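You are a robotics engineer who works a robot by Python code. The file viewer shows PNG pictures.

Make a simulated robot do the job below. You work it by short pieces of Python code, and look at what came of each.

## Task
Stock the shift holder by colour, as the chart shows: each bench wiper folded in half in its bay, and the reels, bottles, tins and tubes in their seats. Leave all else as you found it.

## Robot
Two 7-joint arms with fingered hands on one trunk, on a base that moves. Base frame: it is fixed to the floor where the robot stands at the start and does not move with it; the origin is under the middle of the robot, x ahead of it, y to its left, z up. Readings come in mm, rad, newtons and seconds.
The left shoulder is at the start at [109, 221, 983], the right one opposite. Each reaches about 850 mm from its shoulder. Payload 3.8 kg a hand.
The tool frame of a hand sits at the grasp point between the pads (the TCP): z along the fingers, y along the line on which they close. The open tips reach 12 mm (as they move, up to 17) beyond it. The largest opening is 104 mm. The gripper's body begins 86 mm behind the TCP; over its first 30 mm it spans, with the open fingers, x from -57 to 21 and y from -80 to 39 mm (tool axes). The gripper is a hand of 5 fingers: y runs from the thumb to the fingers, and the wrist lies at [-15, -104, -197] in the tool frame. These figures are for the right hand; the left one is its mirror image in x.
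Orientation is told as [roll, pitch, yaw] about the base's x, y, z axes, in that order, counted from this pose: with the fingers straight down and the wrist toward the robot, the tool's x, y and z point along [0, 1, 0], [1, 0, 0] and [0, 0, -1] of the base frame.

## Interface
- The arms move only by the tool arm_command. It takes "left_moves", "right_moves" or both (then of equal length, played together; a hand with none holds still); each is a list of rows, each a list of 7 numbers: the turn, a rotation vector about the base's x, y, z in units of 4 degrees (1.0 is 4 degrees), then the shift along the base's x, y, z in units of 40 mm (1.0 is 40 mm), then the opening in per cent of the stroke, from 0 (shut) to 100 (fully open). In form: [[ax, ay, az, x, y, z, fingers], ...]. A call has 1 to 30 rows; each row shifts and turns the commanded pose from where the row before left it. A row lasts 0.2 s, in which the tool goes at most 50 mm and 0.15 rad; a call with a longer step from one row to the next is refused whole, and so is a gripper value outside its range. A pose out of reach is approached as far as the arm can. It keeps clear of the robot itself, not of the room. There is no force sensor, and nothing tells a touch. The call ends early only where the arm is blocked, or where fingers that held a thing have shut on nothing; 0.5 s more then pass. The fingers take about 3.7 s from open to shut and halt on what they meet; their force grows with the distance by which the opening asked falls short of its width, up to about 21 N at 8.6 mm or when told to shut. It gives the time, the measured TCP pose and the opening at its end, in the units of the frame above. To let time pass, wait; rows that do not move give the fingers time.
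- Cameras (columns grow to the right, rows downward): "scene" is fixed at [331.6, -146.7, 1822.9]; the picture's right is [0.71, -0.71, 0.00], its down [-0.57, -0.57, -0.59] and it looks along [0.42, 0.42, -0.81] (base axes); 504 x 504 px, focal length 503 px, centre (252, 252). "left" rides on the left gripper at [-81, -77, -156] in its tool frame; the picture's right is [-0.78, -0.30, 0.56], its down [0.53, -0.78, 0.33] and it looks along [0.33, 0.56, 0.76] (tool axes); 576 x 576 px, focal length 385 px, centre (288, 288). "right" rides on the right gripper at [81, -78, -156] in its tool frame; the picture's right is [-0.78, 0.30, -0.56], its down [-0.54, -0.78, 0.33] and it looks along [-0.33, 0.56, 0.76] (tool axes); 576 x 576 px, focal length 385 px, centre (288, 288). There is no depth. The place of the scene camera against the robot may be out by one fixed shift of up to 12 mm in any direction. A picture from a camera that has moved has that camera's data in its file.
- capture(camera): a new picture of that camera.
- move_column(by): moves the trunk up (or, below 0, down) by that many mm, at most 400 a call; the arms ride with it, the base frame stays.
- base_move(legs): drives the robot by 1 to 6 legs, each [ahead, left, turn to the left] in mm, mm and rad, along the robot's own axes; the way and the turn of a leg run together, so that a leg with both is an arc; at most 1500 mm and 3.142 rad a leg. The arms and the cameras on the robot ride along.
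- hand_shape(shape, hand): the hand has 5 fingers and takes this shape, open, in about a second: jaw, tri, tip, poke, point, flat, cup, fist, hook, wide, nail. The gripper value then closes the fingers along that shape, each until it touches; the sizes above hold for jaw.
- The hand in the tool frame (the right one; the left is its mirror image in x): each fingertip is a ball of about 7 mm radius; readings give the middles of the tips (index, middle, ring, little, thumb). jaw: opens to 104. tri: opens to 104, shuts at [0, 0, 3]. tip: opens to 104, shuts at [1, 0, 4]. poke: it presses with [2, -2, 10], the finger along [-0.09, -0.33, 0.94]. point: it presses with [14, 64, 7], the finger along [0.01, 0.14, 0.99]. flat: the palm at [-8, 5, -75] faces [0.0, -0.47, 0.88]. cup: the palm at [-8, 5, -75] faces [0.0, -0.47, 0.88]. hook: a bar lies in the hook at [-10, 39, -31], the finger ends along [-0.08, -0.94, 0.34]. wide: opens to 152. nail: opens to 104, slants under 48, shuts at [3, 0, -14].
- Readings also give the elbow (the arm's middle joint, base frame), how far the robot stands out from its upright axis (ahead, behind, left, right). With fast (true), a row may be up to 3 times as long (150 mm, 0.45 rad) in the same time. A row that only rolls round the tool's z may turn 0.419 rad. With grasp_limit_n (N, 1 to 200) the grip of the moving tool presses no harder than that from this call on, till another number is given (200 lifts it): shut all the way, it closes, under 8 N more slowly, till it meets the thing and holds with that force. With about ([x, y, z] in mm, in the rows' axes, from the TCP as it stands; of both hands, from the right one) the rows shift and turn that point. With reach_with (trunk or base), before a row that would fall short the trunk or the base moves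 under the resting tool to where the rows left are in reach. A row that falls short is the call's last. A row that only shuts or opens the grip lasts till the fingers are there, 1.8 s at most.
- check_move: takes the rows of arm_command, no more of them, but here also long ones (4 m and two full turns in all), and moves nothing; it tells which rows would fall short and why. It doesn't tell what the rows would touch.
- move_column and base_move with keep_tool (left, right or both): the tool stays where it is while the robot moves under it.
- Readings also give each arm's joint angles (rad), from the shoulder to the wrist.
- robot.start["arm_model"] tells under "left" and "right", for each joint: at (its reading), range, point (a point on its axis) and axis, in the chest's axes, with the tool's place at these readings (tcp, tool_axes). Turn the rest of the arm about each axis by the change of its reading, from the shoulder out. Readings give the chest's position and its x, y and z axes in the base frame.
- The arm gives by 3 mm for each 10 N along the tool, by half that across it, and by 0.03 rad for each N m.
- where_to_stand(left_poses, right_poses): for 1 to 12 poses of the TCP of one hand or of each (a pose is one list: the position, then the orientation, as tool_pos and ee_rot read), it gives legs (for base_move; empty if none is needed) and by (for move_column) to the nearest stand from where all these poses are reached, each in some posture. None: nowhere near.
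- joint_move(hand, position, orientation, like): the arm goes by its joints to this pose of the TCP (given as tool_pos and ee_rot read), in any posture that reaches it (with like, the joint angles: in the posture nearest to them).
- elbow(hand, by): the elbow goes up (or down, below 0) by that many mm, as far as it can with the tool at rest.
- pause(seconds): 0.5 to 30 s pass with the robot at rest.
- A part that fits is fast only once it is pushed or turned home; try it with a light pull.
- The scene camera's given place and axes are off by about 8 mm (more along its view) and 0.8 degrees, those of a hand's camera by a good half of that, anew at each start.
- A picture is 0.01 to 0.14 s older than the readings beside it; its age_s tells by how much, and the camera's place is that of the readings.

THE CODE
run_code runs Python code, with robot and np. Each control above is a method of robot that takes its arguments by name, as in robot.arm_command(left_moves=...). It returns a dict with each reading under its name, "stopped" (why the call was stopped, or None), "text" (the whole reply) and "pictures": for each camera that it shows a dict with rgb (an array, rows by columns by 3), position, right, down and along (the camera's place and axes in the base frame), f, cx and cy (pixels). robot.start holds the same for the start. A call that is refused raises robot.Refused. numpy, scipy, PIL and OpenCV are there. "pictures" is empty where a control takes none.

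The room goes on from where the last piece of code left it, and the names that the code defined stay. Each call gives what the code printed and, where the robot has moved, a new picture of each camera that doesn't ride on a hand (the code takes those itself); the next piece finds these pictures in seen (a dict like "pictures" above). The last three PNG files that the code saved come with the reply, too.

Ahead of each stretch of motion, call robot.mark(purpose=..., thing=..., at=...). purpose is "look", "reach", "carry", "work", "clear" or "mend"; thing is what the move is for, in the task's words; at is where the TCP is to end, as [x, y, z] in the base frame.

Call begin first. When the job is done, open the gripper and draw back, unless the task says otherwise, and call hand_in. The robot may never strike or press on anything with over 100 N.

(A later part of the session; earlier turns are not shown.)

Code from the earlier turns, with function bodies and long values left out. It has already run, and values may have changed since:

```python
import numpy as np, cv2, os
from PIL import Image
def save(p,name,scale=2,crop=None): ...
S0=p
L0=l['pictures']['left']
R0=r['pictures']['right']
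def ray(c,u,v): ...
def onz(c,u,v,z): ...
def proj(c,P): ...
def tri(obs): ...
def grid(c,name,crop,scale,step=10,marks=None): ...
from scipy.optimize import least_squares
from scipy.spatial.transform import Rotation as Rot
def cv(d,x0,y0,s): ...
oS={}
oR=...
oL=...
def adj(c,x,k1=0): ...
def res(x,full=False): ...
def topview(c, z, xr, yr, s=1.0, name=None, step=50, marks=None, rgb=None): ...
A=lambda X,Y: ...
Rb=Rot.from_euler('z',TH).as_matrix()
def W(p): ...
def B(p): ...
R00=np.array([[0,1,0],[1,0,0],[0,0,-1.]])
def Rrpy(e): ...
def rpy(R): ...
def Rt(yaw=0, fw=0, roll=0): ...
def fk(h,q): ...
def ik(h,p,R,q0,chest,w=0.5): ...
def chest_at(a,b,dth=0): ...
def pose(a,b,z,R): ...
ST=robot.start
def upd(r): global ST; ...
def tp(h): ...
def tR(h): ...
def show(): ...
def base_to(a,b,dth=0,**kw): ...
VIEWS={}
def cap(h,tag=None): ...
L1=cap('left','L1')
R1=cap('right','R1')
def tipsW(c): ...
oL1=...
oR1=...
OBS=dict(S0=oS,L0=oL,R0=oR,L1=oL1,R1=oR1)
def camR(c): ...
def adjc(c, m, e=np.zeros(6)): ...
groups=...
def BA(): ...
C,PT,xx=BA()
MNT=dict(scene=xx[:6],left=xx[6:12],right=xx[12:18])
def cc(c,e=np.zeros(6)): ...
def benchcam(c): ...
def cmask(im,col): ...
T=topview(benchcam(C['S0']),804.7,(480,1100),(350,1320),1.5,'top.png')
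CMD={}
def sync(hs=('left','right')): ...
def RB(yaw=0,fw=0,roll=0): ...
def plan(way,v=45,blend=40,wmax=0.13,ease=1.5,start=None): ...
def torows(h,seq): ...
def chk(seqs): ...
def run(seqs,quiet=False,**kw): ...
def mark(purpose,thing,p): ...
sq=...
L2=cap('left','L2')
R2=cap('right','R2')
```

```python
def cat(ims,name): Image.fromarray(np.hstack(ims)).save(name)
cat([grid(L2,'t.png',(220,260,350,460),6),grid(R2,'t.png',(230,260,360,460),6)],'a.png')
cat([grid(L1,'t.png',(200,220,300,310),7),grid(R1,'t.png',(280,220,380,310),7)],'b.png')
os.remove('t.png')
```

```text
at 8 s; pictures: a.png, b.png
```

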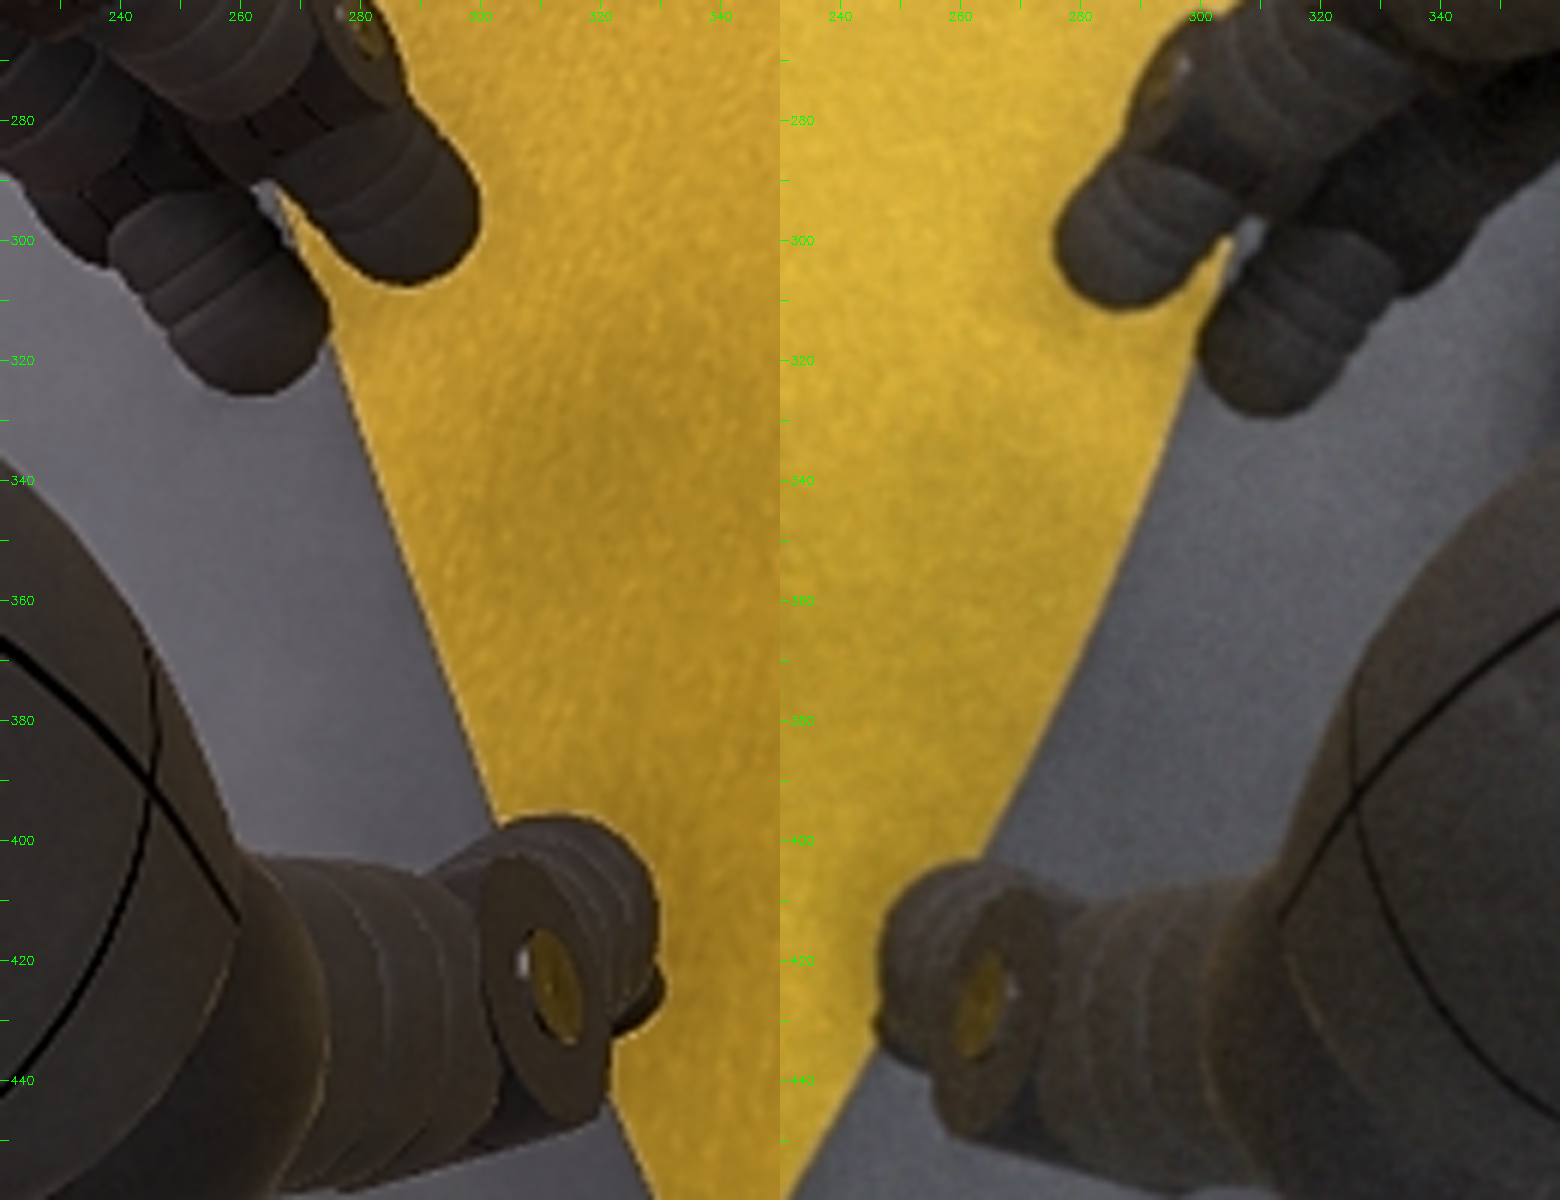

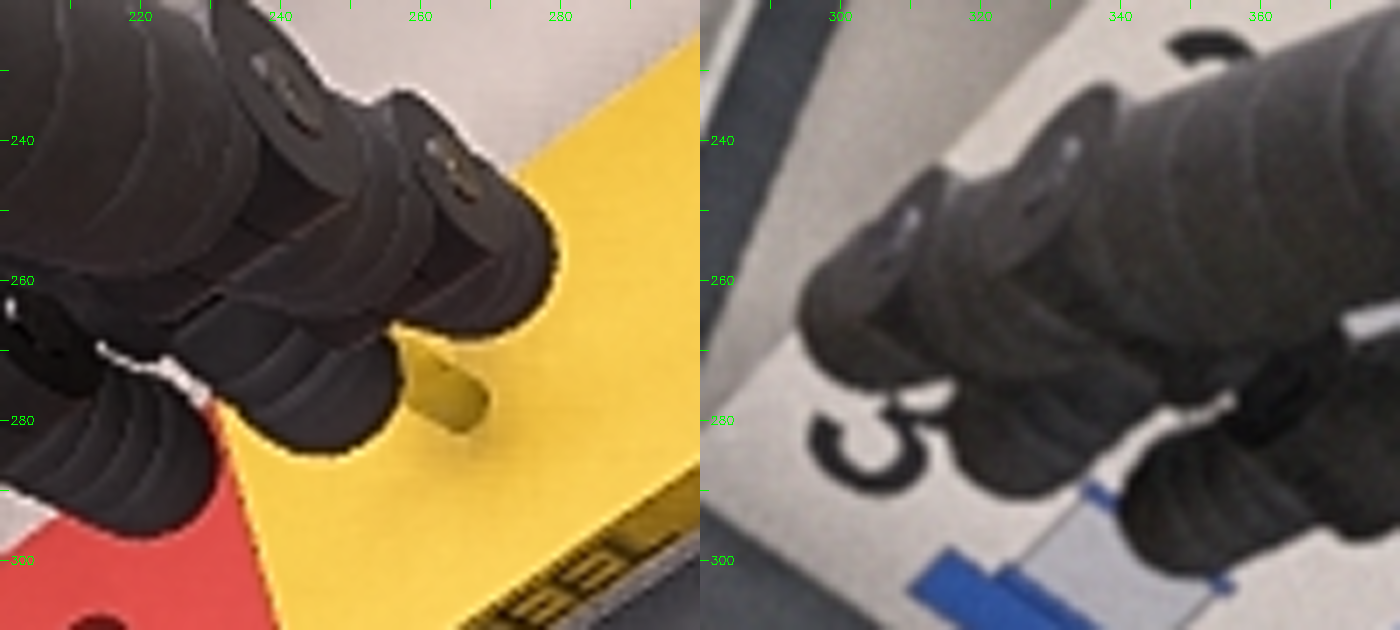

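```python
OBS['L2']=cv(dict(h_bbot=(534,158),pin_b=(331,234),bpFL=(315,333),ylTR=(165,128),ylBR=(241,189),blBL=(259,171),rcFR=(371,566)),0,0,2)
OBS['R2']=cv(dict(h_btin=(573,160),h_btube=(694,273),bpFR=(777,295),bpNR=(749,389),blTR=(891,60),blBR=(823,125),chBL=(774,413),ybBL=(1001,344),ybTL=(1027,319),bcTL=(1085,476),bcTR=(1105,496)),0,0,2)
TIP=dict(L2={0:(287.3,294.8),1:(261.8,312.7),4:(313.3,412.5)},R2={0:(287.5,299.8),1:(311.8,317.7),4:(261.8,418.8)},L1={0:(267.7,256.6),1:(246,273.3),2:(220.3,285.3)},R1={0:(305.1,265),1:(326.3,280.1),2:(350.6,291.9)})
# nominal mounts (tool frame), averaged over the views
NOM={}
for h in('left','right'):
    vs=[c for c in VIEWS.values() if c['cam']==h and 'tp' in c]
    NOM[h]=(np.mean([c['tR'].T@(c['position']-c['tp']) for c in vs],0),Rot.from_matrix([c['tR'].T@camR(c) for c in vs]).mean().as_matrix())
    print(h,NOM[h][0],np.round(NOM[h][1].T,3).tolist())
NOM['left']=(np.array([-81,-77.3,-155.8]),NOM['left'][1]);NOM['right']=(np.array([81,-77.6,-155.8]),NOM['right'][1])
def toolcam(h,m):
    p,R=NOM[h]; c=dict(position=p,right=R[:,0],down=R[:,1],along=R[:,2],f=384.9,cx=288.,cy=288.); return adjc(c,m)
def BA():
    vs=list(OBS); allk=sorted({k for o in OBS.values() for k in o}); names=[k for k in allk if sum(k in o for o in OBS.values())>=2]
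    P0=np.array([PT[k] if k in PT else tri([(VIEWS[v],*OBS[v][k]) for v in vs if k in OBS[v]])[0] for k in names])
    hv=[v for v in vs if VIEWS[v]['cam']!='scene']; n0=30+6*len(hv)
    idx={v:[j for j,k in enumerate(names) if k in OBS[v]] for v in vs}; uv={v:np.array([OBS[v][names[j]] for j in idx[v]]) for v in vs}
    ci=dict(scene=0,left=1,right=2)
    def cams(x):
        return {v:adjc(VIEWS[v],x[6*ci[VIEWS[v]['cam']]:][:6],x[30+6*hv.index(v):][:6]+x[12+6*ci[VIEWS[v]['cam']]:][:6] if v in hv else np.zeros(6)) for v in vs}
    def tipres(x):
        return [proj(toolcam(VIEWS[v]['cam'],x[6*ci[VIEWS[v]['cam']]:][:6]),VIEWS[v]['tips'][list(t)])-np.array(list(t.values())) for v,t in TIP.items()]
    def res(x):
        C=cams(x);P=x[n0:].reshape(-1,3); r=[((proj(C[v],P[idx[v]])-uv[v])/0.4).ravel() for v in vs]
        r+=[x[0:3]/10,x[3:6]/0.010]+[t.ravel()/1.3 for t in tipres(x)]
        for i in (1,2): r+=[x[6*i:6*i+3]/3.5,x[6*i+3:6*i+6]/0.006,x[12+6*i:][:3]/2.5,x[15+6*i:][:3]/0.005]
        for i in range(len(hv)): r+=[x[30+6*i:][:3]/1.5,x[33+6*i:][:3]/0.003]
        for g in groups:
            z=P[[names.index(k) for k in g if k in names],2]; r.append((z-z.mean())/0.5)
        return np.concatenate(r)
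    s=least_squares(res,np.r_[np.zeros(n0),P0.ravel()],x_scale=np.r_[np.tile([1,1,1,.002,.002,.002],n0//6),np.ones(P0.size)])
    C=cams(s.x);P=s.x[n0:].reshape(-1,3)
    print('chi2',2*s.cost,len(s.fun)-len(s.x))
    for i,n in enumerate(['scene','left','right','armL','armR']+hv): print(n,s.x[6*i:][:3],np.degrees(s.x[6*i+3:][:3]))
    for v in vs:
        e=np.linalg.norm(proj(C[v],P[idx[v]])-uv[v],axis=1); print(v,'rms',e.mean().round(2),[(names[idx[v][i]],e[i].round(1)) for i in np.where(e>0.8)[0]])
    print([t.round(1).tolist() for t in tipres(s.x)])
    return C,dict(zip(names,P)),s.x
C,PT,xx=BA()
MNT=dict(scene=xx[:6],left=xx[6:12],right=xx[12:18]); ARM=dict(left=xx[18:24],right=xx[24:30])
def truetool(c):
    tc=toolcam(c['cam'],MNT[c['cam']]); R=camR(c)@camR(tc).T; return c['position']-R@tc['position'],R
for v in C:
    if v[0]!='S' and 'tp' in C[v]:
        p,R=truetool(C[v]); print(v,'true',B(p),'true-told',B(p-C[v]['tp']),np.degrees(Rb.T@Rot.from_matrix(R@C[v]['tR'].T).as_rotvec()))
for k in ['ycFL','ycFR','ycNR','rcFL','rcFR','bcFL','h_btube','h_btin','h_bbot','pin_b','h_ytube','h_ytin','h_ybot','bpFL','blBL']: print(k,B(PT[k]))
```

```text
left [ -81.23  -77.64 -155.18] [[-0.775, -0.296, 0.557], [0.536, -0.777, 0.332], [0.335, 0.556, 0.761]]
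right [  81.85  -77.51 -154.63] [[-0.777, 0.295, -0.557], [-0.533, -0.778, 0.333], [-0.335, 0.555, 0.761]]
chi2 144.22815054465295 208
scene [-2.41  7.45 16.66] [-0.4   1.06  0.08]
left [0.98 4.08 5.59] [-0.23  0.17  0.06]
right [-0.34  1.2  -4.34] [0.17 0.1  0.27]
armL [-0.06  2.75 -0.84] [0.11 0.01 0.27]
armR [ 0.   -3.03  1.96] [-0.1  -0.32 -0.23]
L0 [-0.73  0.24 -1.34] [-0.07 -0.11  0.06]
R0 [ 0.36 -0.64  0.42] [-0.01 -0.06 -0.05]
L1 [-0.82  0.17 -0.07] [ 0.01 -0.03  0.02]
R1 [-0.06 -0.58  0.77] [ 0.   -0.01 -0.1 ]
L2 [1.52 0.58 1.11] [0.1  0.15 0.02]
R2 [-0.3   0.13 -0.48] [-0.03 -0.04  0.07]
S0 rms 0.24 [('ylTR', np.float64(1.4))]
L0 rms 0.23 []
R0 rms 0.13 []
L1 rms 0.25 []
R1 rms 0.33 []
L2 rms 0.42 []
R2 rms 0.26 []
[[[1.8, 0.4], [0.1, -0.2], [-1.4, -0.2]], [[1.4, -1.6], [-0.5, -1.0], [0.1, 1.3]], [[1.0, 1.2], [-0.1, 0.3], [-0.8, -1.6]], [[-1.1, 0.4], [-0.8, -0.3], [0.1, 1.0]]]
L1 true [668.49 848.77 997.38] true-told [-2.03  3.44 -1.22] [ 0.14 -0.01  0.34]
R1 true [ 644.09  439.9  1043.49] true-told [ 0.8  -3.35  2.09] [-0.08 -0.34 -0.34]
L2 true [653.19 648.02 834.94] true-told [ 0.02  4.07 -0.56] [0.17 0.19 0.25]
R2 true [642.51 425.22 835.91] true-told [ 0.93 -2.57  1.01] [-0.08 -0.36 -0.15]
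ycFL [779.04 657.42 802.11]
ycFR [765.19 408.58 802.03]
ycNR [513.17 424.67 802.75]
rcFL [768.95 962.44 802.33]
rcFR [776.95 714.09 802.02]
bcFL [ 772.29 1254.73  802.26]
h_btube [853.19 435.09 822.01]
h_btin [853.23 500.24 821.9 ]
h_bbot [853.41 568.07 822.55]
pin_b [854.43 639.55 860.81]
h_ytube [854.11 728.69 822.2 ]
h_ytin [854.25 793.51 822.22]
h_ybot [854.72 861.79 822.17]
bpFL [889.89 686.08 822.27]
blBL [1053.78  679.01  826.65]
at 8 s; pictures: none, as the robot has not moved
```

```python
mark('reach','yellow wiper',[652.5,641,811.5])
sq=plan(dict(left=[([652.5,641,818],None,46),([652.5,641,811.5],None,46)],right=[([639,431.5,816.5],None,46),([639,431.5,810],None,46)]),v=[10,3],blend=3)
run(sq)
for h in('left','right'): print(ST[h+'_fingertips'])
L3=cap('left','L3');R3=cap('right','R3')
def camtool(c):  # told tool position from the camera's pose
    p,R=NOM[c['cam']]; Rw=camR(c)@R.T; return B(c['position']-Rw@p)
print(camtool(L2),camtool(L3),camtool(R2),camtool(R3))
cat([grid(L3,'a.png',(150,180,450,520),2.6,20),grid(R3,'a.png',(130,180,430,520),2.6,20)],'a.png')
```

```text
NOTE ["left joints allow a turn about the tool's z of: [4.014, -2.269]", "right joints allow a turn about the tool's z of: [5.236, -0.873]"]
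left at [652.03 640.32 813.1 ] err [-0.47 -0.68  1.6 ] rot [-0.02 -0.17  0.07] w 47.7 t 9.4
right at [639.07 431.55 812.1 ] err [0.07 0.05 2.1 ] rot [ 0.4   0.01 -0.07] w 48.3 t 9.4
[[-9.1, 31.3, 3.6], [9.5, 31.0, 3.8], [25.7, -6.7, -55.9], [36.8, -7.7, -62.4], [0.1, -32.3, 3.8]]
[[7.9, 32.8, 3.7], [-9.1, 30.7, 3.2], [-25.4, -7.2, -54.9], [-36.3, -7.9, -62.2], [0.5, -32.2, 3.0]]
[652.89 643.62 834.73] [651.57 640.28 812.35] [641.69 428.62 833.76] [639.17 432.53 810.87]
at 9 s; pictures: scene, a.png
```

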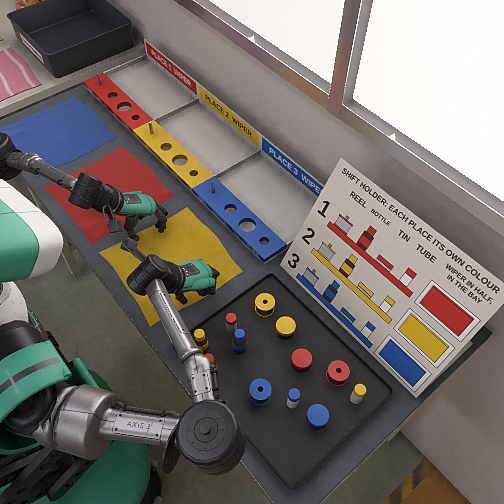

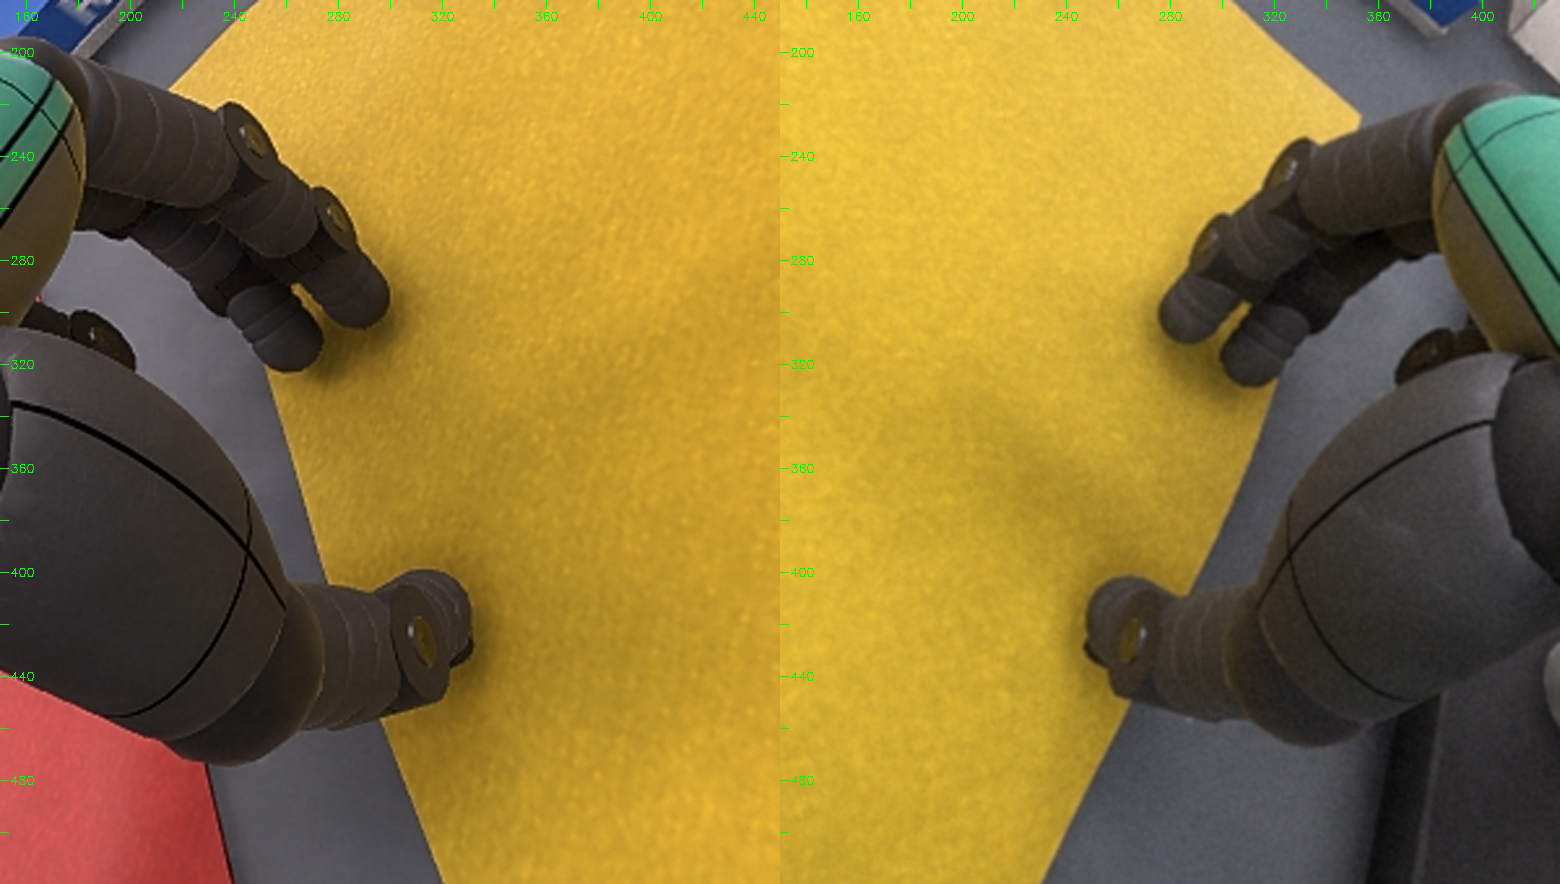

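```python
def grip(gs,n=1,**kw):
    return run({h:[(CMD[h][0],CMD[h][1],g)]*n for h,g in gs.items()},**kw)
mark('work','yellow wiper',CMD['left'][0])
grip(dict(left=0,right=0),n=2)
for h in('left','right'): print(ST[h+'_fingertips'])
L4=cap('left');R4=cap('right')
cat([grid(L4,'a.png',(0,0,576,576),1.4,20),grid(R4,'a.png',(0,0,576,576),1.4,20)],'a.png')
cat([grid(L4,'b.png',(200,250,400,450),4,20),grid(R4,'b.png',(180,250,380,450),4,20)],'b.png')
```

```text
STOPPED stopped in row 2 (left hand): the held thing left the tool; the commanded pose is now the measured one
NOTE ["left joints allow a turn about the tool's z of: [4.014, -2.269]", "right joints allow a turn about the tool's z of: [5.236, -0.873]", 'stopped in row 2 (left hand): the held thing left the tool; the commanded pose is now the measured one']
left at [651.9  640.61 813.  ] err [-0.6  -0.39  1.5 ] rot [ 0.1  -0.13  0.13] w 1.9 t 12.2
right at [638.15 431.66 811.4 ] err [-0.85  0.16  1.4 ] rot [-0.    0.06 -0.07] w 2.7 t 12.2
[[-7.7, 13.3, 3.7], [8.6, 4.9, 3.9], [24.1, -8.3, -56.0], [36.0, -9.0, -62.3], [-0.7, -4.3, 2.7]]
[[7.7, 6.2, 3.0], [-9.3, -6.9, -1.7], [-25.4, -7.4, -64.7], [-36.8, -7.0, -68.7], [1.3, -5.6, -0.6]]
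at 13 s; pictures: scene, a.png, b.png
```

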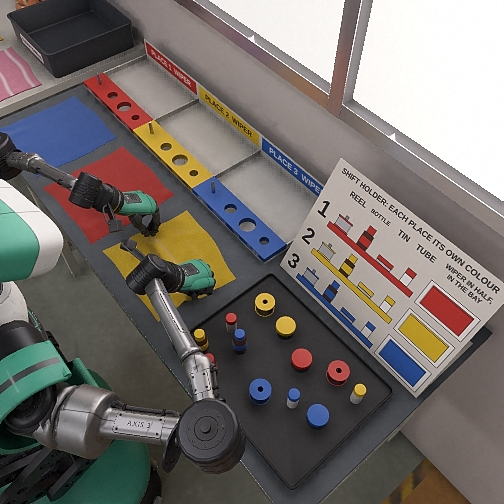

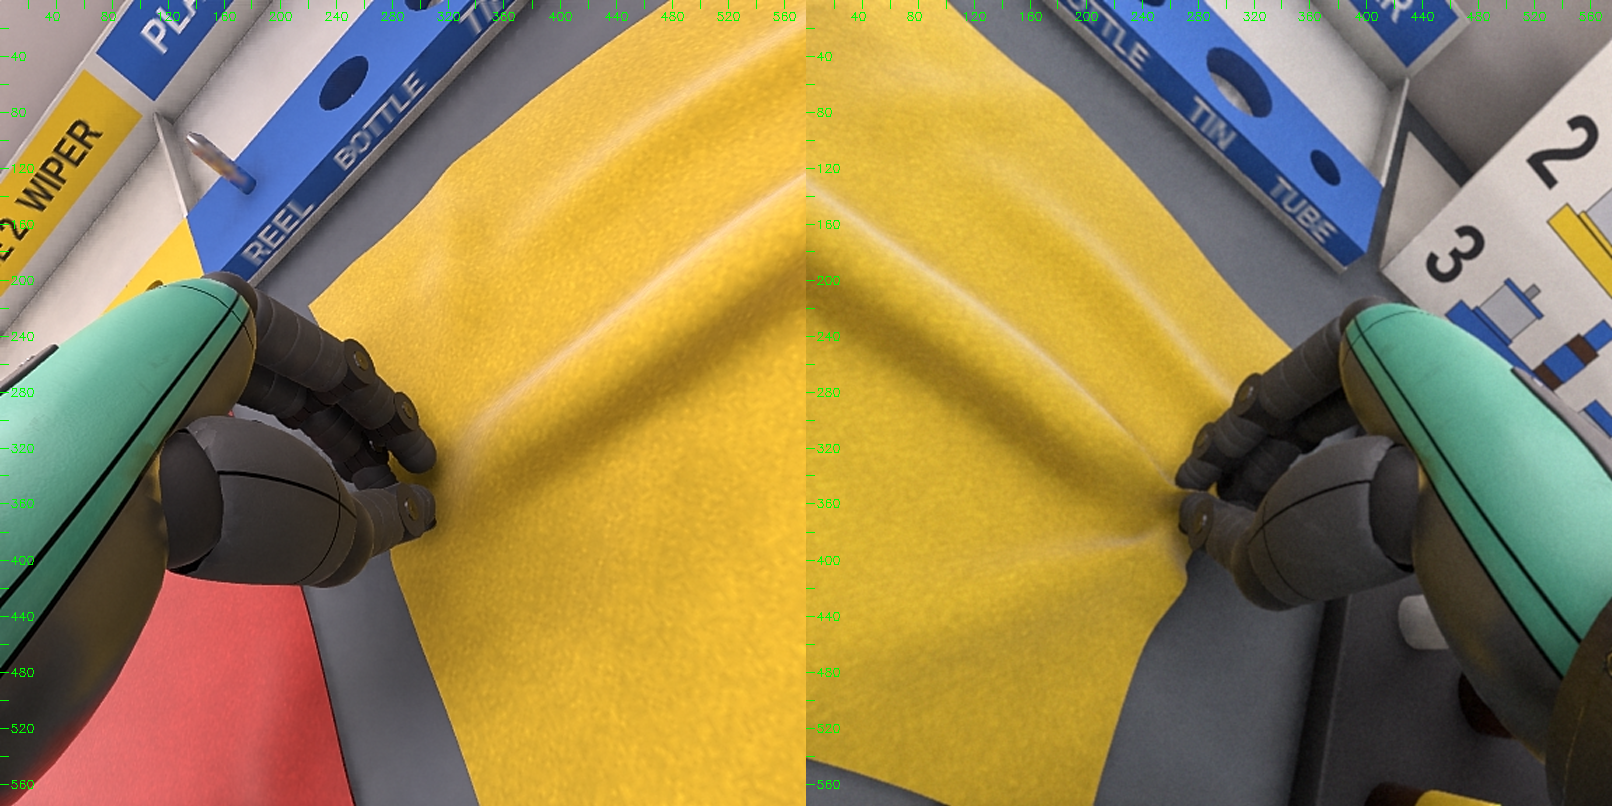

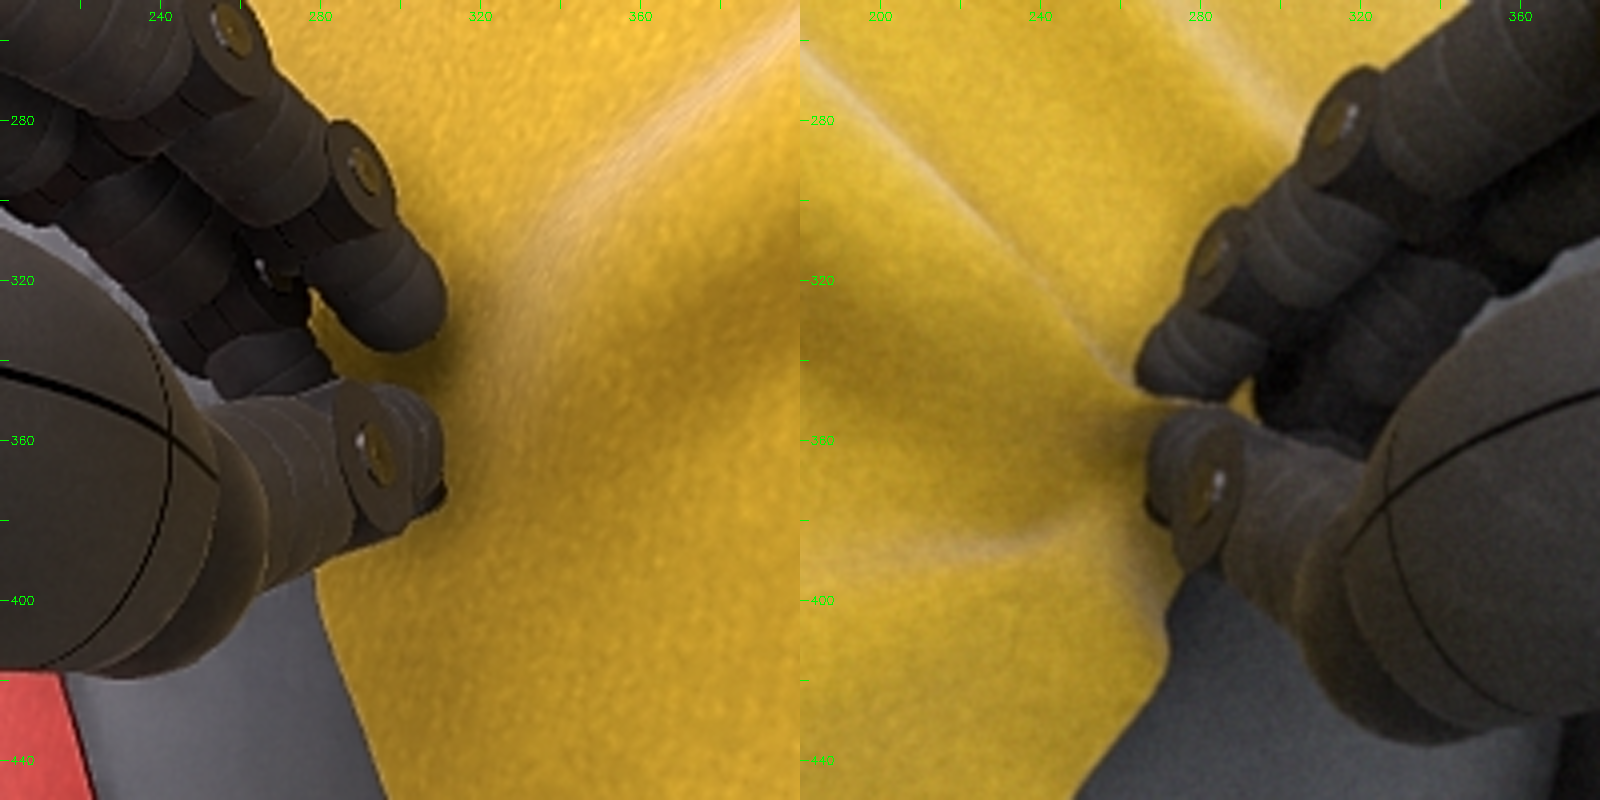

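```python
sync(); CMD['left'][2]=0; CMD['right'][2]=0
S4=cap('scene')
def sc(c): d=dict(c); d['cam']='scene'; return cc(d)
a=topview(benchcam(sc(S0)),802.2,(480,830),(370,720),2.2,'a.png'); a=np.array(Image.open('a.png'))
b=topview(benchcam(sc(S4)),802.2,(480,830),(370,720),2.2,'a.png'); b=np.array(Image.open('a.png'))
cat([a,b],'a.png')
ims=[]
for c in (L3,L4):
    topview(benchcam(cc(c,ARM['left'])),802.2,(540,800),(480,720),3,'b.png',step=20); ims.append(np.array(Image.open('b.png')))
cat(ims,'b.png')
ims=[]
for c in (R3,R4):
    topview(benchcam(cc(c,ARM['right'])),802.2,(510,800),(380,620),3,'c.png',step=20); ims.append(np.array(Image.open('c.png')))
cat(ims,'c.png')
```

```text
at 13 s; pictures: a.png, b.png, c.png
```

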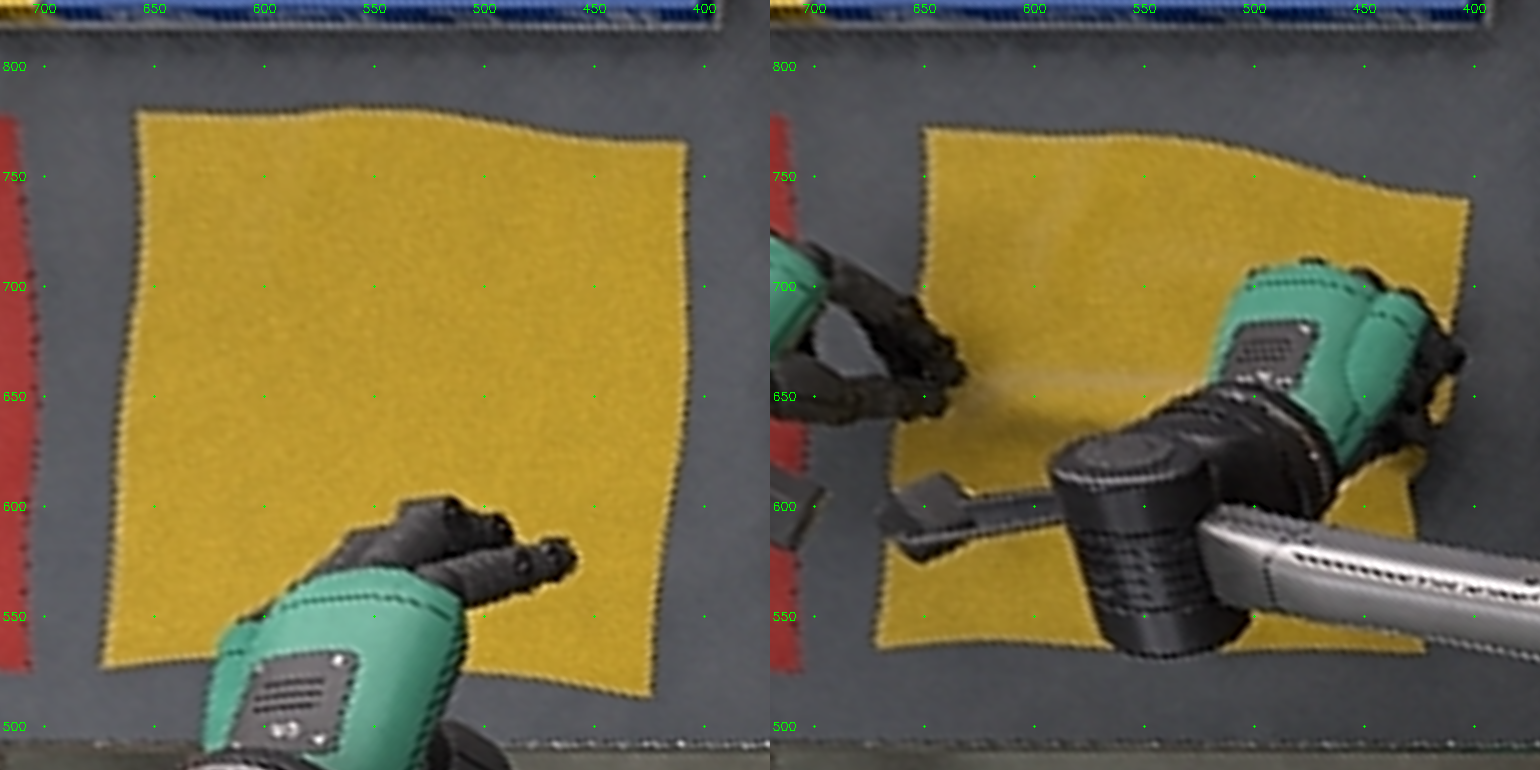

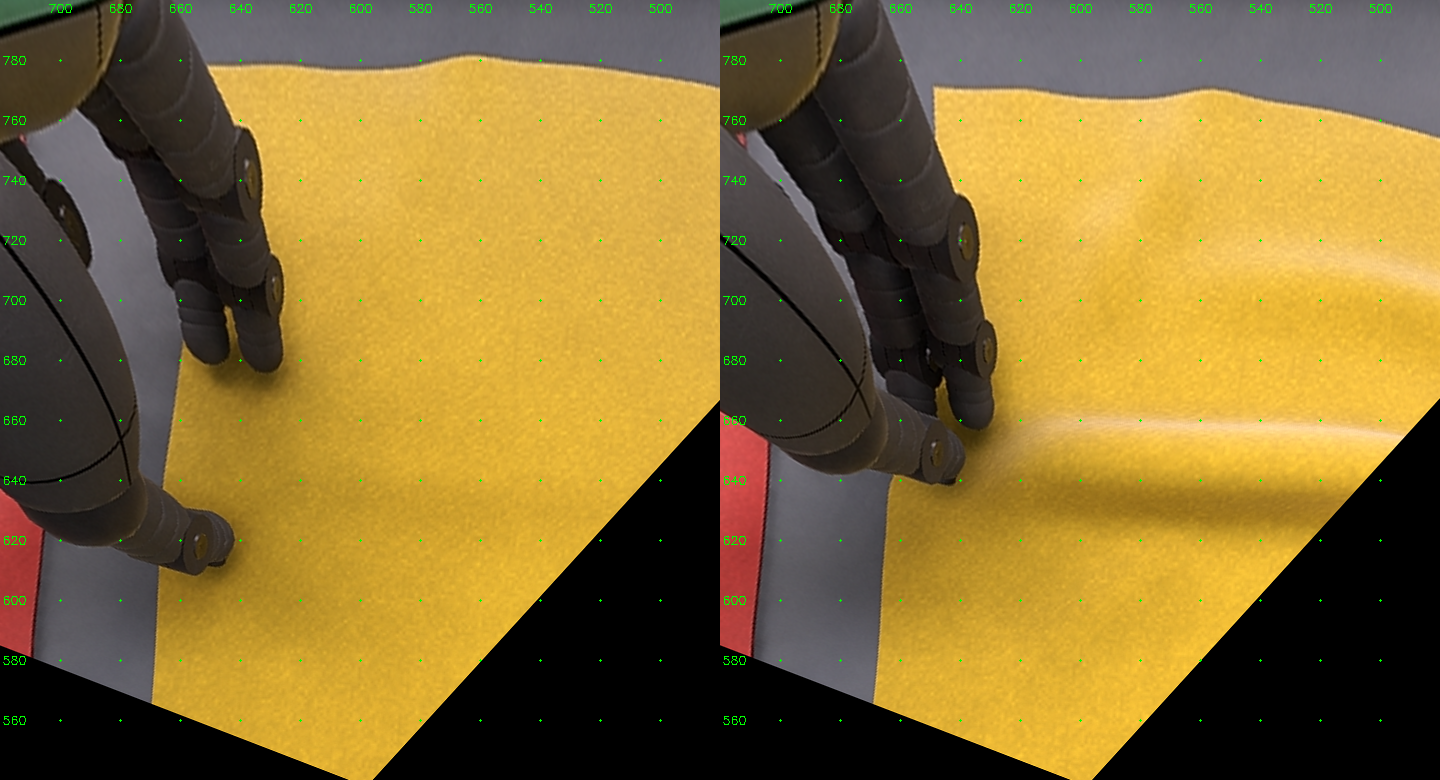

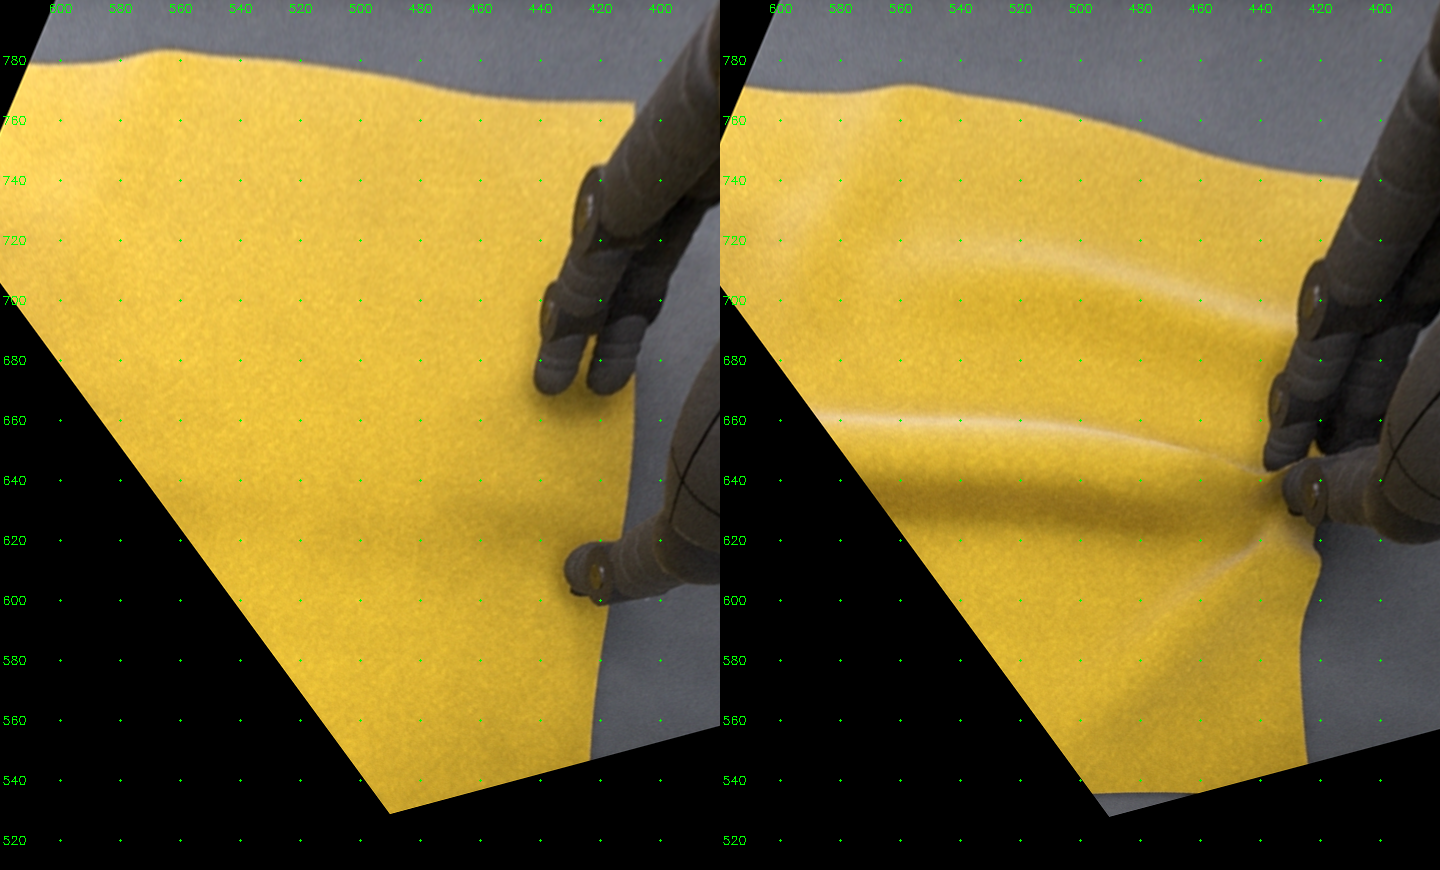

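```python
CMD['left'][1]=RB(-8) if False else CMD['left'][1]
p=CMD['left'][0]+[0,0,12]
mark('mend','yellow wiper',p)
run(plan(dict(left=[(p,RB(-8),0)]),v=6))
for h in('left','right'): print(ST[h+'_fingertips'])
L5=cap('left');R5=cap('right')
cat([grid(L5,'a.png',(0,0,576,576),1.4,20),grid(R5,'a.png',(0,0,576,576),1.4,20)],'a.png')
cat([grid(L5,'b.png',(200,250,400,450),4,20),grid(R5,'b.png',(180,250,380,450),4,20)],'b.png')
```

```text
NOTE ["left joints allow a turn about the tool's z of: [4.014, -2.269]"]
left at [652.19 640.74 824.6 ] err [ 0.29  0.13 -0.4 ] rot [ 0.11 -0.02  0.13] w 0.0 t 14.0
[[-9.6, 0.1, 2.5], [9.0, -2.4, 3.4], [24.9, -6.4, -62.6], [35.7, -7.2, -68.9], [-0.5, -2.6, 4.4]]
[[9.2, 4.0, 3.5], [-9.8, -10.0, -1.0], [-25.2, -3.9, -66.1], [-37.3, -4.7, -70.5], [2.1, -6.7, 0.2]]
at 15 s; pictures: scene, a.png, b.png
```

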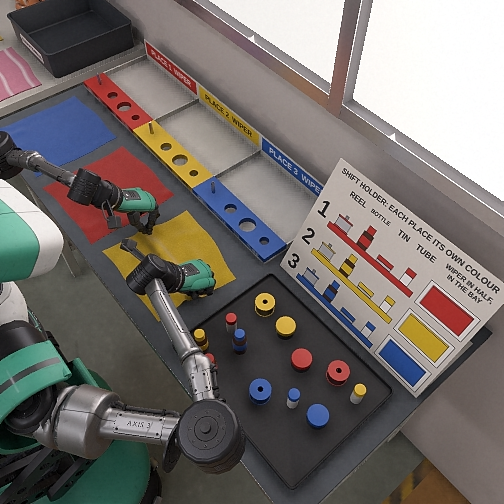

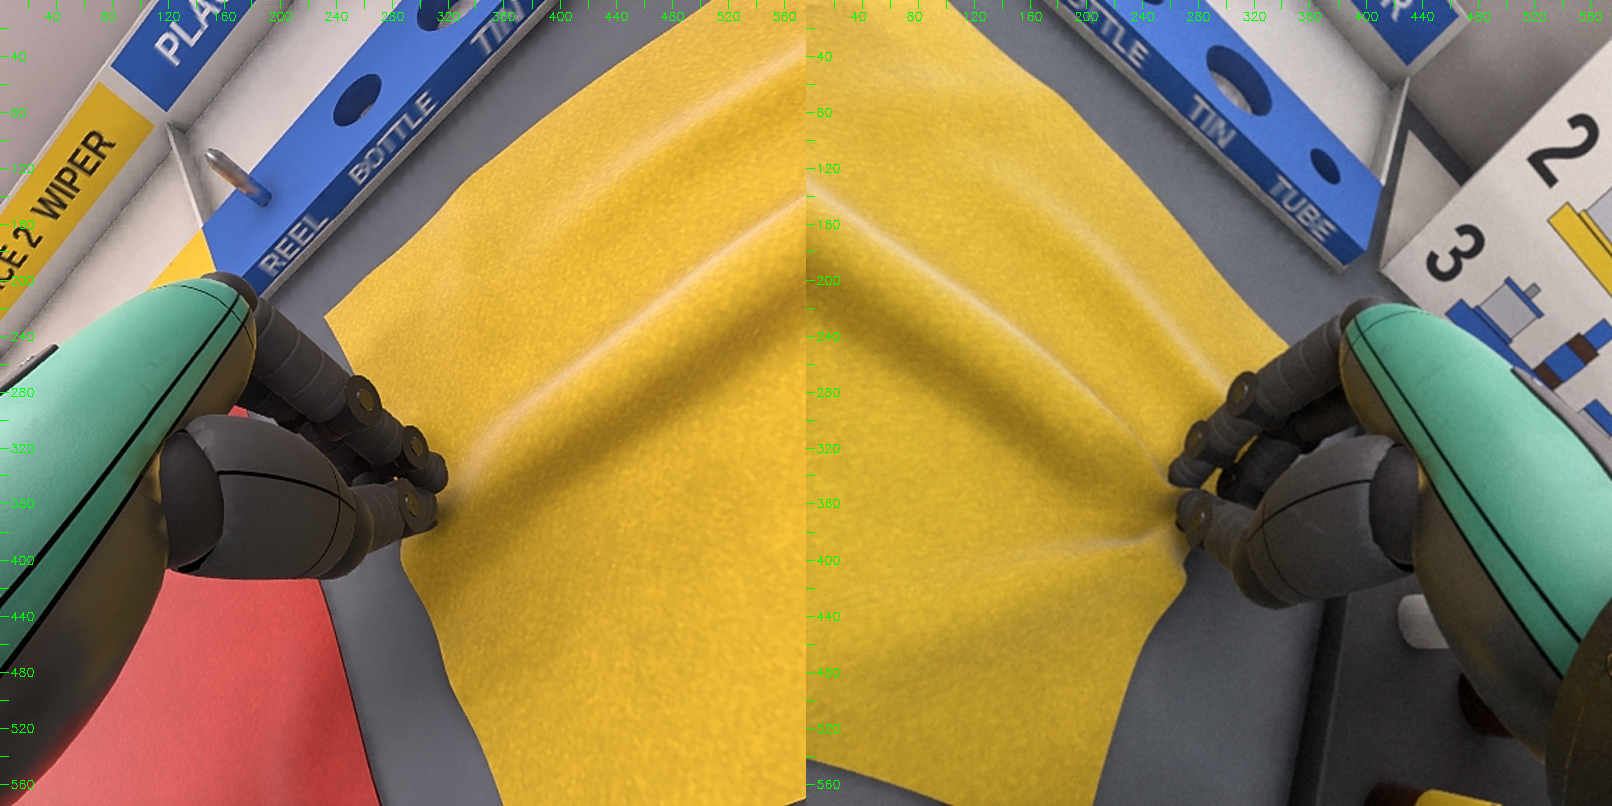

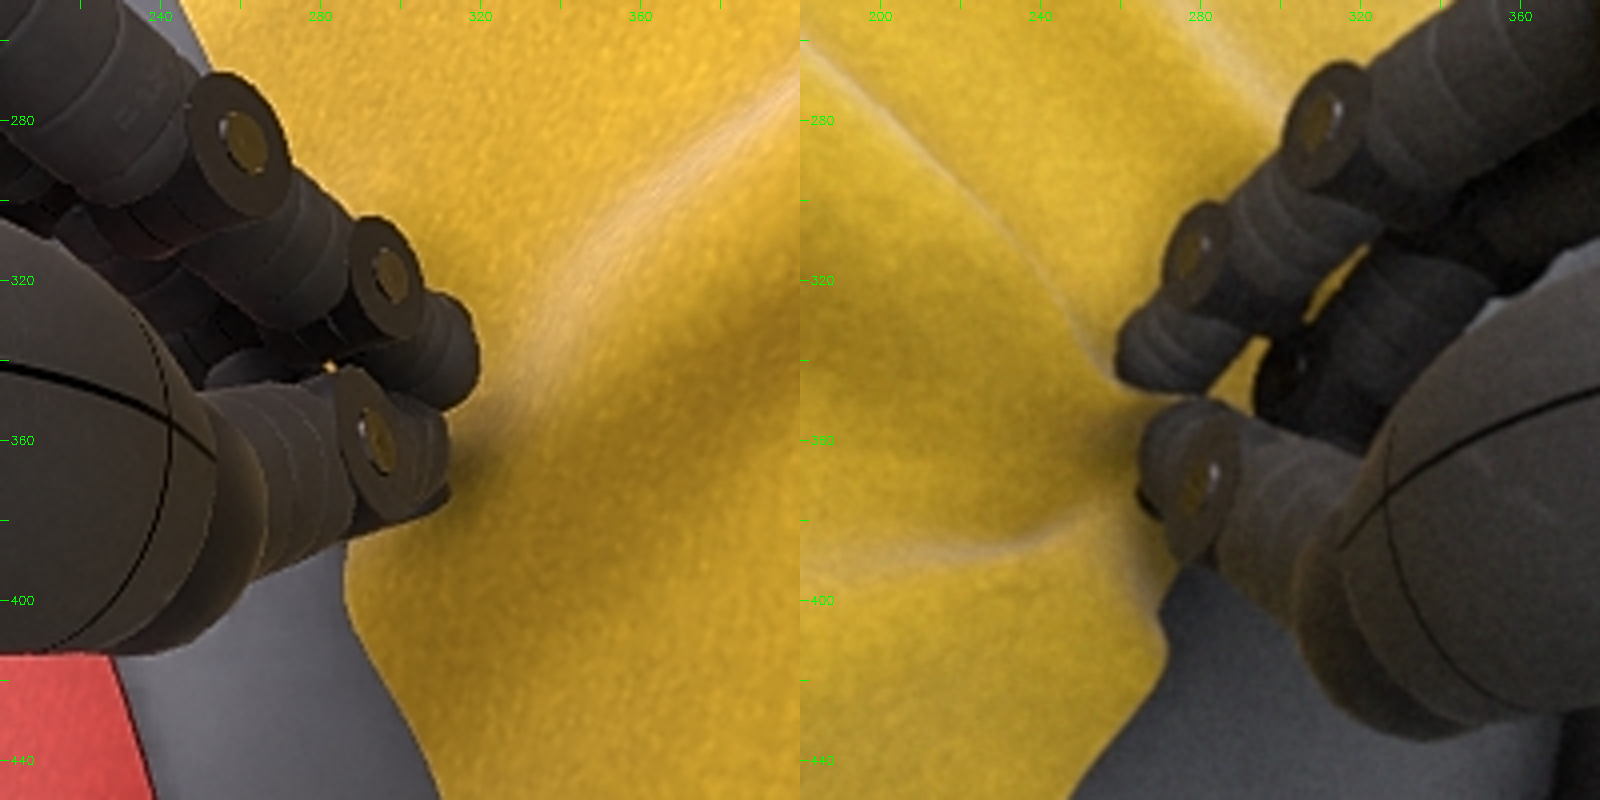

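```python
pl=np.array([652,641,845.]);pr=np.array([639,431.5,835.])
mark('carry','yellow wiper',pl)
run(plan(dict(left=[(pl,RB(-8),0)],right=[(pr,RB(2),0)]),v=9))
for h in('left','right'): print(ST[h+'_fingertips'])
L5=cap('left');R5=cap('right')
cat([grid(L5,'a.png',(0,0,576,576),1.4,20),grid(R5,'a.png',(0,0,576,576),1.4,20)],'a.png')
cat([grid(L5,'b.png',(200,250,400,450),4,20),grid(R5,'b.png',(180,250,380,450),4,20)],'b.png')
grid(cap('scene'),'c.png',(80,170,260,340),6);
```

```text
NOTE ["left joints allow a turn about the tool's z of: [4.014, -2.443]", "right joints allow a turn about the tool's z of: [5.236, -0.873]"]
left at [652.57 640.98 844.9 ] err [ 0.57 -0.02 -0.1 ] rot [ 0.11 -0.02  0.13] w 0.0 t 16.5
right at [639.19 431.37 834.8 ] err [ 0.19 -0.13 -0.2 ] rot [-0.06  0.06 -0.07] w 0.0 t 16.5
[[-8.6, 1.8, 3.2], [9.4, 1.6, 3.8], [25.5, -6.5, -60.7], [36.2, -8.0, -66.9], [1.3, -5.5, 1.2]]
[[9.6, 4.6, 4.1], [-9.8, -10.0, -1.0], [-25.2, -3.9, -66.1], [-37.3, -4.7, -70.5], [2.1, -6.7, 0.2]]
at 17 s; pictures: scene, a.png, b.png, c.png
```

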